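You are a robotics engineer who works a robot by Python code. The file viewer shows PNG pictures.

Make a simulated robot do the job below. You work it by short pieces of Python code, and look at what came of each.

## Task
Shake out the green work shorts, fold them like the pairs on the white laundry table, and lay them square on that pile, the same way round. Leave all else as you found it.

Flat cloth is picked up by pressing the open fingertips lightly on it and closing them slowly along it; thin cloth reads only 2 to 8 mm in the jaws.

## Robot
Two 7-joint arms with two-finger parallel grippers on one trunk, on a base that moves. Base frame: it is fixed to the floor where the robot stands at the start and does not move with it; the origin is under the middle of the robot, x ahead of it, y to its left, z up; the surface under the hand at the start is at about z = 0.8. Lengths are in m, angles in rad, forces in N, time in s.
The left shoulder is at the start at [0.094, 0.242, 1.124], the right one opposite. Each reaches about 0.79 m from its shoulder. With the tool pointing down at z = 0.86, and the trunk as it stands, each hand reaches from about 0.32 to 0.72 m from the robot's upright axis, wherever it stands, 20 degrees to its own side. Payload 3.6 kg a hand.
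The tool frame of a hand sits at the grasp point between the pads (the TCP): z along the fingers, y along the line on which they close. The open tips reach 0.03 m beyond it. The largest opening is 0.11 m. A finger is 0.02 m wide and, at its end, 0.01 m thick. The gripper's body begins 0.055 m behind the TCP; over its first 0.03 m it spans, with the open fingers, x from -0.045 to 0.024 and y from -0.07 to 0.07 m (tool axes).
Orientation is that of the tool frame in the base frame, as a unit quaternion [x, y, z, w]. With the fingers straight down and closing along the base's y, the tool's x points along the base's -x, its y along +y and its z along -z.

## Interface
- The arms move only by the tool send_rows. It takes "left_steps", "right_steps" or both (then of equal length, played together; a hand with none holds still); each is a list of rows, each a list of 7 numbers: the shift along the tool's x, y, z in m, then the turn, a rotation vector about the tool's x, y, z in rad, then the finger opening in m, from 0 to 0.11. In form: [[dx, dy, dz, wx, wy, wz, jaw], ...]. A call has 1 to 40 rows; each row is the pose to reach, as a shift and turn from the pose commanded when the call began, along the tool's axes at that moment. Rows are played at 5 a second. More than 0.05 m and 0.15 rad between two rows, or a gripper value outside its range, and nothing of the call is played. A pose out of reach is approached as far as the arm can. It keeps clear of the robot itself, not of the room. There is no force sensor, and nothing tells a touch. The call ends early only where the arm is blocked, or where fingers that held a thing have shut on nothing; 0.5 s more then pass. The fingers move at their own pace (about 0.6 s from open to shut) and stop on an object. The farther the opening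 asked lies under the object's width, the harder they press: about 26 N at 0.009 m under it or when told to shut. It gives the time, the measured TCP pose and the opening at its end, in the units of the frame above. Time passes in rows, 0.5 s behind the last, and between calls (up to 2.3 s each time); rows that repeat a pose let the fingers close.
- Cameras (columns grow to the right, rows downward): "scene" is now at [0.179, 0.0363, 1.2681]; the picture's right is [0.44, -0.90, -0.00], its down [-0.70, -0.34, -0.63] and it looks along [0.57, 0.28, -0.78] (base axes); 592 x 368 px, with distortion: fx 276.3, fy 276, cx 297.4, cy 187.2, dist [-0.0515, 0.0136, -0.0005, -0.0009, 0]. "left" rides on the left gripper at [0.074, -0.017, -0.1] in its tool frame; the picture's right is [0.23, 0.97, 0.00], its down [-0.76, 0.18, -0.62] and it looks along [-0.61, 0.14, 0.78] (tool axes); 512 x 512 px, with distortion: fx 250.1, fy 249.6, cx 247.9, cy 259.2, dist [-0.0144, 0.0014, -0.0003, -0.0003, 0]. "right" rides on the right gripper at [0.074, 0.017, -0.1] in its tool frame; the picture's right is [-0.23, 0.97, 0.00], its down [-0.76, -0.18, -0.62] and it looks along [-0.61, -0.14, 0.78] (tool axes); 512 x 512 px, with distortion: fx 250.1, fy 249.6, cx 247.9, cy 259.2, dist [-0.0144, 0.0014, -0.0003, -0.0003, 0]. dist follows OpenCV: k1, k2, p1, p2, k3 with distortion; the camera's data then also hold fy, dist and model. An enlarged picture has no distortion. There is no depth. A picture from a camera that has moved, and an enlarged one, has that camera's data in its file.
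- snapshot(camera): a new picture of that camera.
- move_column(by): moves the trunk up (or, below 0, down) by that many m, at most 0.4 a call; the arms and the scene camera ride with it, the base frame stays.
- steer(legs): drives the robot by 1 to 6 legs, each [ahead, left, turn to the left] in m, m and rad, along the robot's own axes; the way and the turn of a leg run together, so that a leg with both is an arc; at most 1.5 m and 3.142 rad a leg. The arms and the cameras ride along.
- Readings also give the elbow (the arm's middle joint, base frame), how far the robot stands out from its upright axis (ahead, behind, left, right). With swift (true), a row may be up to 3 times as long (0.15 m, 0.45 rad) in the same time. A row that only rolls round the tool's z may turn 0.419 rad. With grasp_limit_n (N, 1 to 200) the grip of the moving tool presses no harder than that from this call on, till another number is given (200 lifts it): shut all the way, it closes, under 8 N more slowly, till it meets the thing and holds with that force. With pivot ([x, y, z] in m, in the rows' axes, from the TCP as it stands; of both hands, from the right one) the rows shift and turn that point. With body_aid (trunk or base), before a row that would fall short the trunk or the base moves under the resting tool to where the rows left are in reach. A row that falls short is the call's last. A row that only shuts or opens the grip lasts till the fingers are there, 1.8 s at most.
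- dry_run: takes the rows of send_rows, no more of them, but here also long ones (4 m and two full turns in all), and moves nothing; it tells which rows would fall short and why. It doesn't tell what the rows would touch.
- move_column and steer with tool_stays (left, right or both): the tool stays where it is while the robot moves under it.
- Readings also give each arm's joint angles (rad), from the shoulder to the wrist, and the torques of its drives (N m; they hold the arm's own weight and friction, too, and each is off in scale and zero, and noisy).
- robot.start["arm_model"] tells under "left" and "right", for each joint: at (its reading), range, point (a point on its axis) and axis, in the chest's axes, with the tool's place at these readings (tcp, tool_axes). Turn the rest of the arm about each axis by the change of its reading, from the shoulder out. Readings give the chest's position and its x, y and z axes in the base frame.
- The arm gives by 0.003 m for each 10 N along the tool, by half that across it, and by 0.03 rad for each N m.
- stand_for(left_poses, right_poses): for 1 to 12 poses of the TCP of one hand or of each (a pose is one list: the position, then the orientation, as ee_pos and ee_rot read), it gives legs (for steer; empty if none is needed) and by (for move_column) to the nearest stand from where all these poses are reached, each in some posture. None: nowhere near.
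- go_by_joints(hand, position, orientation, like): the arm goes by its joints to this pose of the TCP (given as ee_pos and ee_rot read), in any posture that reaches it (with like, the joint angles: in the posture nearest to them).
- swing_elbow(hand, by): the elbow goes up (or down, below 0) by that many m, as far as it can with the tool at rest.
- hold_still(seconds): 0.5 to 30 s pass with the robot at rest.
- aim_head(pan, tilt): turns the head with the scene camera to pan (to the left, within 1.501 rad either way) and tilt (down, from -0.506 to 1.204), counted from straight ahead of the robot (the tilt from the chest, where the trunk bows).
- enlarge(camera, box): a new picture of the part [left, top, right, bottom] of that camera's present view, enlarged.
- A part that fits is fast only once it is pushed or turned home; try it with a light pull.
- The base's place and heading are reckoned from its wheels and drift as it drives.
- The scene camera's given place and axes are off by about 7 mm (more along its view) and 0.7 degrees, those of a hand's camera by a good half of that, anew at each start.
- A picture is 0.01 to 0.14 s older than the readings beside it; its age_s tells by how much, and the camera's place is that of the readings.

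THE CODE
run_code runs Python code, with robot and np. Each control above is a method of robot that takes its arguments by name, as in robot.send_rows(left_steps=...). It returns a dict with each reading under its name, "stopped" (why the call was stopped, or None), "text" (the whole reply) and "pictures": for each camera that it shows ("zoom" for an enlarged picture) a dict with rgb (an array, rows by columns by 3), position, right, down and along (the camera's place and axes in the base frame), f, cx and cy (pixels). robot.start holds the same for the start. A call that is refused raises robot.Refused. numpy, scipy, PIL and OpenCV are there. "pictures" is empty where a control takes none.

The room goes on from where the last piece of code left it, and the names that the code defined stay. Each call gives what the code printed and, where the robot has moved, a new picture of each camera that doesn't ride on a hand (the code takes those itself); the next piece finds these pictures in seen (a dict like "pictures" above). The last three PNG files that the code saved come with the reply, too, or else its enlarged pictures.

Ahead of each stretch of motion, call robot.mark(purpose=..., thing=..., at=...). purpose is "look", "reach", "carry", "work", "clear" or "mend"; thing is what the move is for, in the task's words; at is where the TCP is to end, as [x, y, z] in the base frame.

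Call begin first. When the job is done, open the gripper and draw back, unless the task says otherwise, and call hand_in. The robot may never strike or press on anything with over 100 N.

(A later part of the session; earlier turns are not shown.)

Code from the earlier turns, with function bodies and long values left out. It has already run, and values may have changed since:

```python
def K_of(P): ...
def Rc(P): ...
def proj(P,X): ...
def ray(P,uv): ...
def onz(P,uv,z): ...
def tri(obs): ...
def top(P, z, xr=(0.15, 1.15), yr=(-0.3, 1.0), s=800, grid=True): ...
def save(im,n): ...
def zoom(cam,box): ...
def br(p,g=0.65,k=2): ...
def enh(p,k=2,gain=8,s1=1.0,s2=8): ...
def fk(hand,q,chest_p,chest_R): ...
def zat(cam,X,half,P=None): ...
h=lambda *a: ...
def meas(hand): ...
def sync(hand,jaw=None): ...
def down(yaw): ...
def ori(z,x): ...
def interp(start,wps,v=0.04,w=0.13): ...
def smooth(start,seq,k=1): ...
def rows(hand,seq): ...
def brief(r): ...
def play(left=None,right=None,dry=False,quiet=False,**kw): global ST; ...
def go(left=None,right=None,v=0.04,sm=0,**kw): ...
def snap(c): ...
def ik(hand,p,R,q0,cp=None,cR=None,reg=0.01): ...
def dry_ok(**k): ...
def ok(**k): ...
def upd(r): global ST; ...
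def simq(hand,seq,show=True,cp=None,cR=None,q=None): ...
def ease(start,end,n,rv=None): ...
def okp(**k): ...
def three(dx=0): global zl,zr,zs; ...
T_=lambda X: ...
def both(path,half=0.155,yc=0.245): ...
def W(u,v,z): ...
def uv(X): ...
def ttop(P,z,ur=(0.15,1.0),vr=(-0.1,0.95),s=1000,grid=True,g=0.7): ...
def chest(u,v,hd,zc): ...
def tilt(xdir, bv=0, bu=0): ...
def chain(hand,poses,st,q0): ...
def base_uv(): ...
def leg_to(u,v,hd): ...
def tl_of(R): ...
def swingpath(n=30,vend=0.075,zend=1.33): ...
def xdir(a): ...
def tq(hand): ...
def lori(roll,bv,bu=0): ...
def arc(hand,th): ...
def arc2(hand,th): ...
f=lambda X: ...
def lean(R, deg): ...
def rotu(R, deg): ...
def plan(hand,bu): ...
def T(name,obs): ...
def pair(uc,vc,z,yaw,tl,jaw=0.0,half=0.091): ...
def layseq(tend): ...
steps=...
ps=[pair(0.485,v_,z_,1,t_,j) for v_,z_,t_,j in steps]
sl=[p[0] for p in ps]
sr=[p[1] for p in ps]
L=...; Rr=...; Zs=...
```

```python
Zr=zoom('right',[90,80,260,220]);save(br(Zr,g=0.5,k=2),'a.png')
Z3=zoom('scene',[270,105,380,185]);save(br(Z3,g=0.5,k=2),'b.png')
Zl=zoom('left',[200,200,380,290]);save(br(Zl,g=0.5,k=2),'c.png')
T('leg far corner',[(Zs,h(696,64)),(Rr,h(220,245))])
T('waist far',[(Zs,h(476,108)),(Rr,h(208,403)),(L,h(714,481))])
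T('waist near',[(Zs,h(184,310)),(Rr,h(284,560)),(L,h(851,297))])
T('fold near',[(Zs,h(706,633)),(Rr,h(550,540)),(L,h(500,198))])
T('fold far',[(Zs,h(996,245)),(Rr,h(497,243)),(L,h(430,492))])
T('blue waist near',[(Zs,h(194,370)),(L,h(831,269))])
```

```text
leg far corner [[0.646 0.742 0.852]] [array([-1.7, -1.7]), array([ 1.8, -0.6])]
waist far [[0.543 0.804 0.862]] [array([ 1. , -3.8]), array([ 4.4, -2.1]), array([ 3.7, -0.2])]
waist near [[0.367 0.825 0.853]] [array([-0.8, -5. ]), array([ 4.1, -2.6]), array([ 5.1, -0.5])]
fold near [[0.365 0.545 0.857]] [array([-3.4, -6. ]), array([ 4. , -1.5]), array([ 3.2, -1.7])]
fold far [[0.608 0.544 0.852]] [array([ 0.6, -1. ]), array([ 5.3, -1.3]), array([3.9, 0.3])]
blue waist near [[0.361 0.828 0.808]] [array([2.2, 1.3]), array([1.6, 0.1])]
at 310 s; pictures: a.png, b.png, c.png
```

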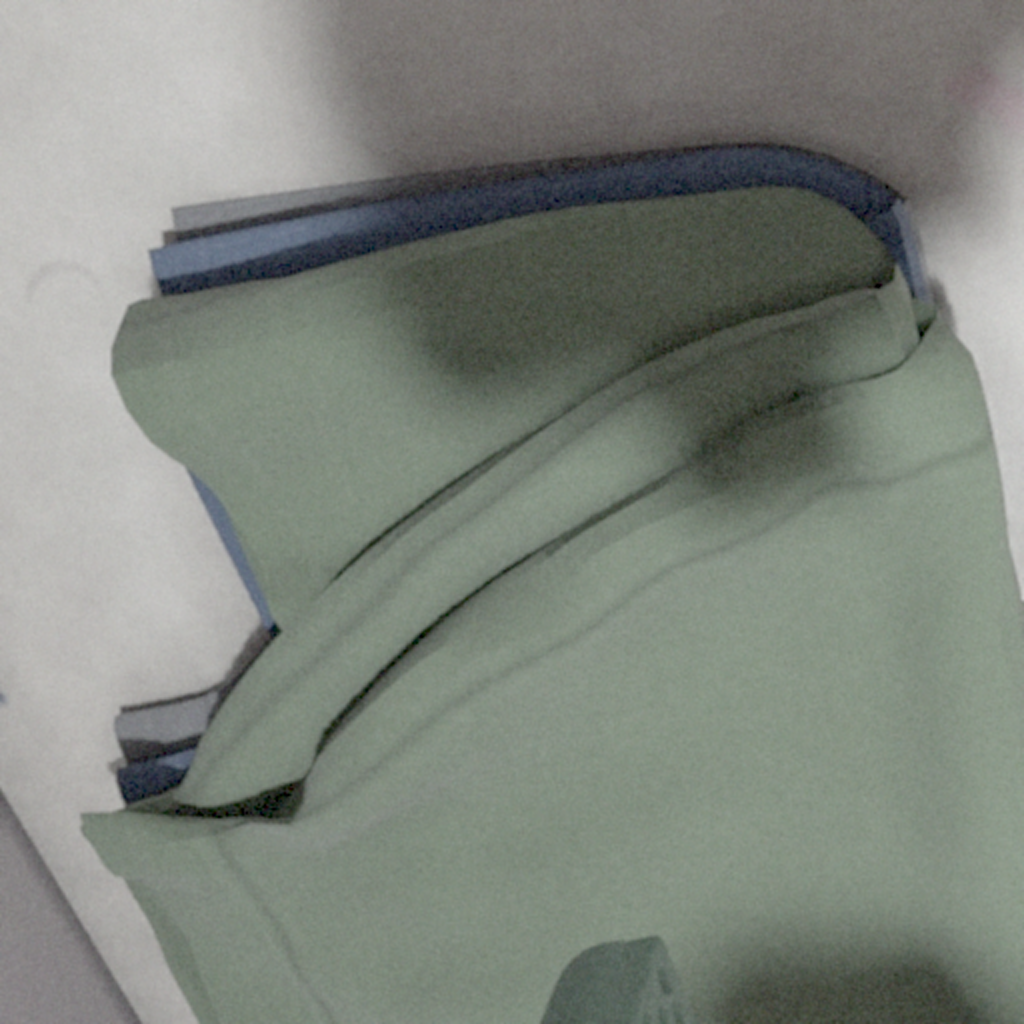

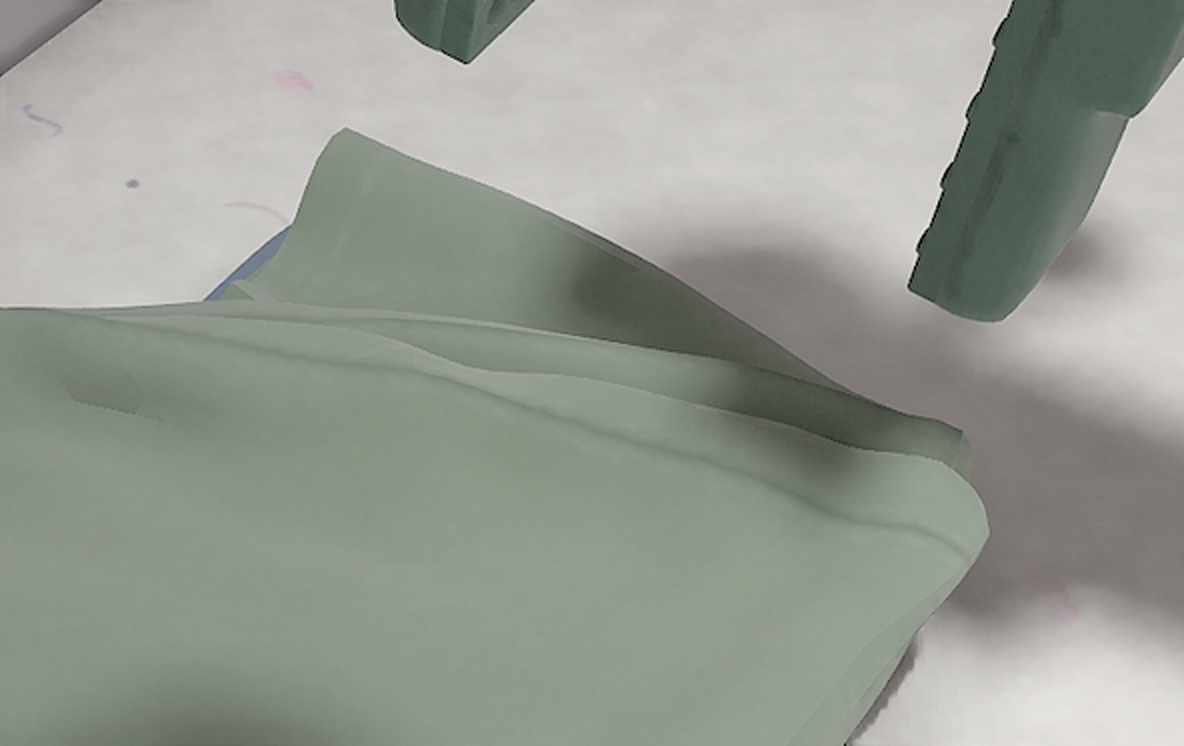

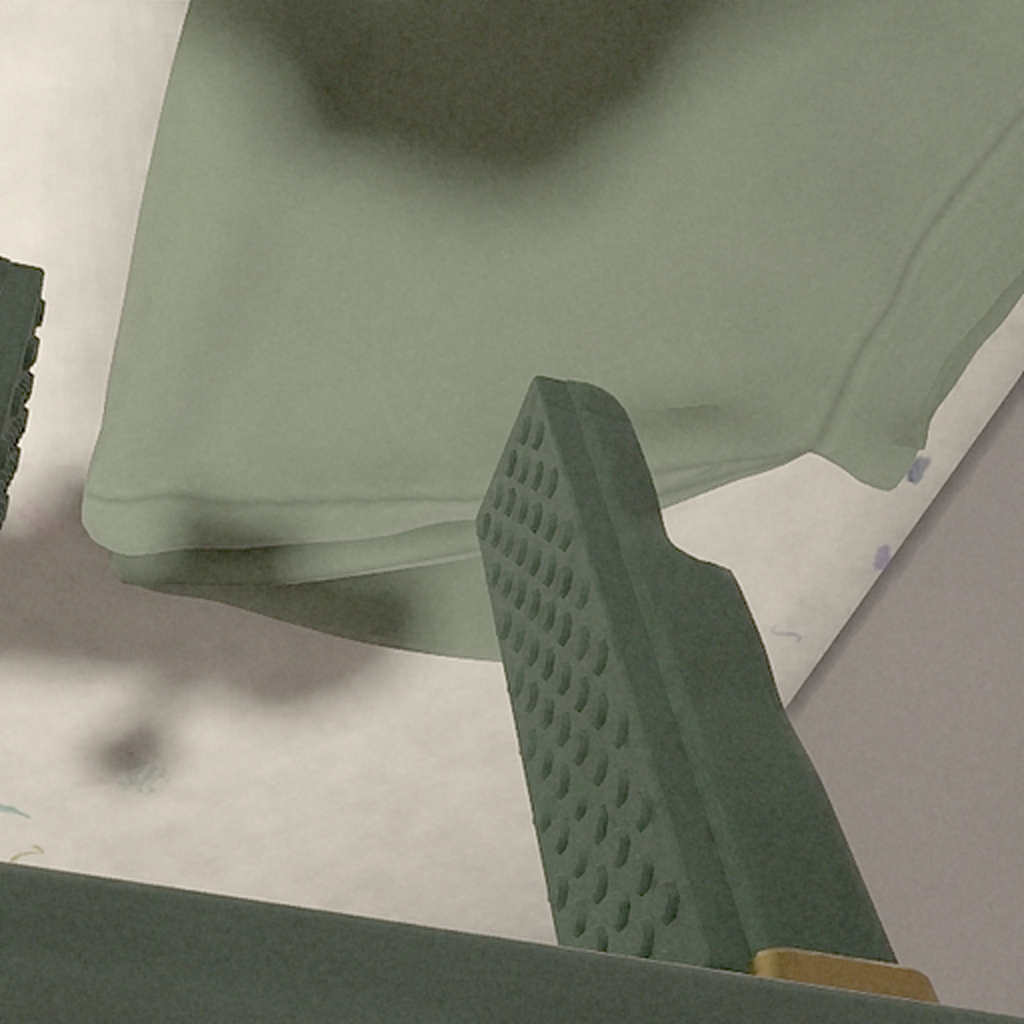

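```python
T('mark pink near',[(Zs,h(685,724)),(L,h(492,157))])
T('mark yellow',[(Zs,h(657,709)),(L,h(510,160))])
T('mark pink far',[(Zs,h(672,39)),(Rr,h(122,144))])
T('mark purple',[(Zs,h(1159,409)),(Rr,h(645,205)),(L,h(329,446))])
T('band far notch',[(Zs,h(520,146)),(Zl,h(815,453)),(Zr,h(215,822))])
T('dimple',[(Zs,h(590,192)),(Zl,h(700,412))])
T('seam at fold',[(Zs,h(985,262)),(Zl,h(88,492)),(Zr,h(985,440))])
T('inner fold corner',[(Z3,h(962,432)),(Zl,h(122,582)),(Zr,h(885,285))])
T('grey fold near',[(Zs,h(650,655)),(L,h(512,187))])
Z4=zoom('scene',[170,165,320,270]);save(br(Z4,g=0.42,k=2),'a.png')
im=ttop(Rr,0.845,(0.3,0.72),(0.48,0.9),2000,g=0.55);save(im,'b.png')
```

```text
mark pink near [[0.353 0.541 0.798]] [array([2.5, 0.4]), array([ 1.3, -0.4])]
mark yellow [[0.352 0.554 0.798]] [array([2.4, 0.4]), array([ 1.3, -0.3])]
mark pink far [[0.723 0.816 0.8  ]] [array([-2.8, -3.1]), array([ 3.6, -1. ])]
mark purple [[0.606 0.447 0.801]] [array([ 2.8, -1.2]), array([ 3.7, -0.7]), array([ 3.7, -0.7])]
band far notch [[0.536 0.771 0.859]] [array([ 0.2, -4.6]), array([ 7.7, -2.6]), array([10.9, -5.7])]
dimple [[0.547 0.738 0.831]] [array([-0.2, -0.1]), array([-0.4, -0. ])]
seam at fold [[0.589 0.541 0.86 ]] [array([ 1.6, -2.6]), array([10. , -2.5]), array([12.6, -3.8])]
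inner fold corner [[0.622 0.557 0.862]] [array([ 4.8, -5.4]), array([ 8.5, -3. ]), array([10.2, -3.5])]
grey fold near [[0.362 0.559 0.82 ]] [array([7.6, 0.9]), array([ 4.2, -1.4])]
at 310 s; pictures: a.png, b.png
```

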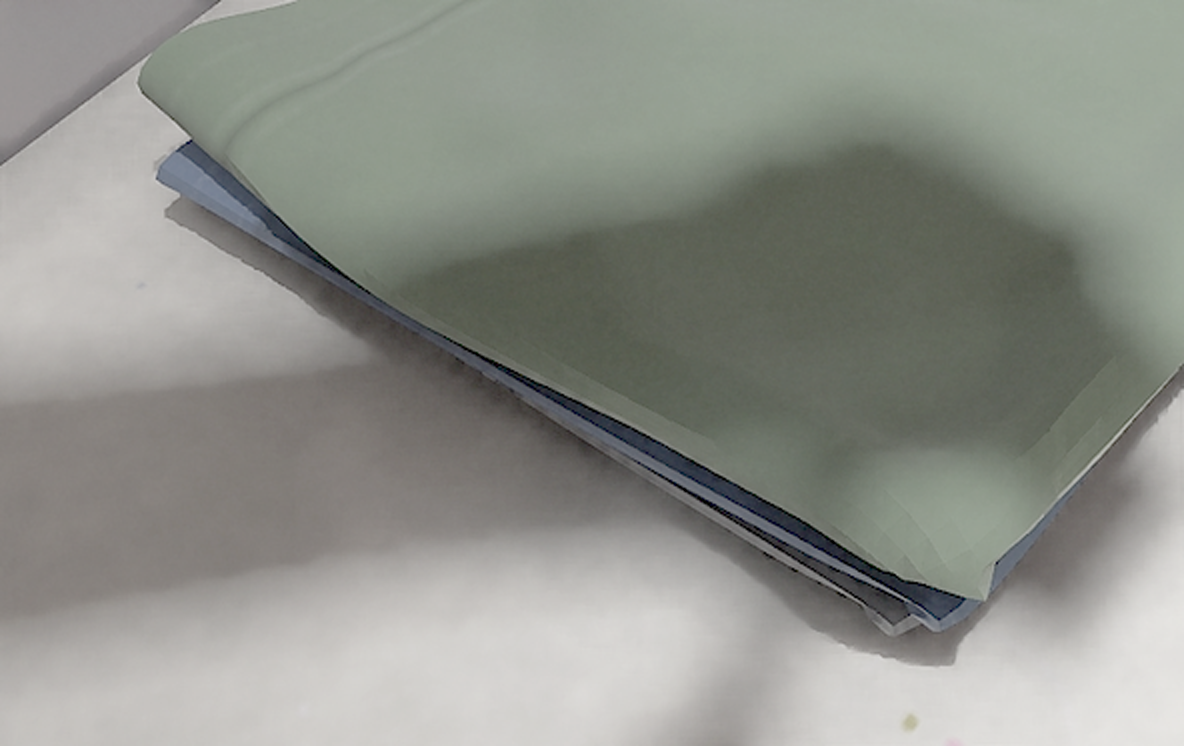

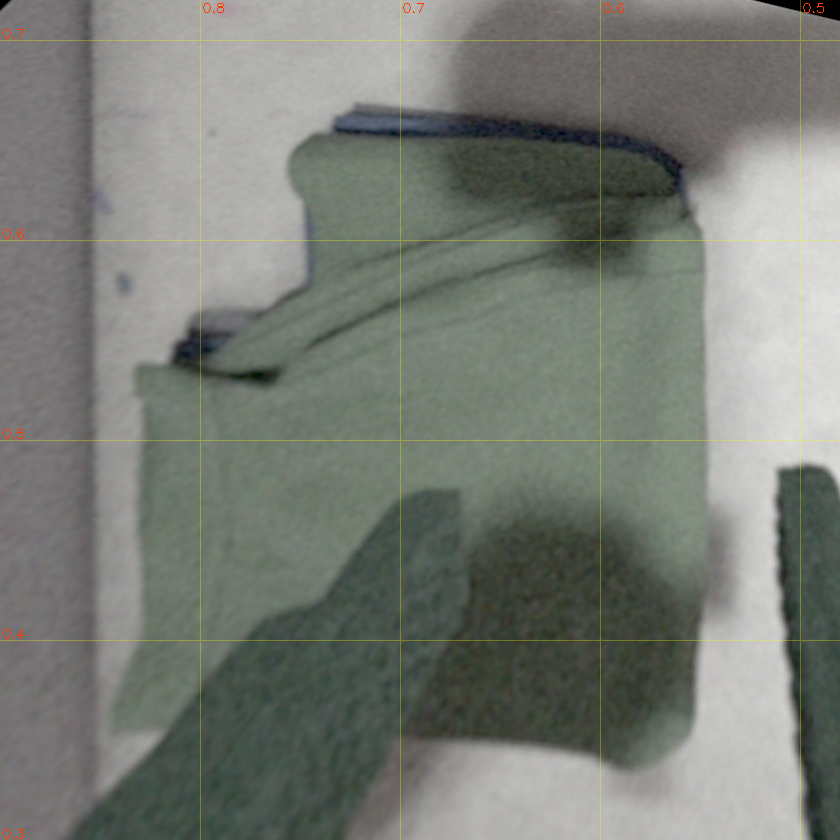

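Request:
hand_in()

```text
Handed in.
```

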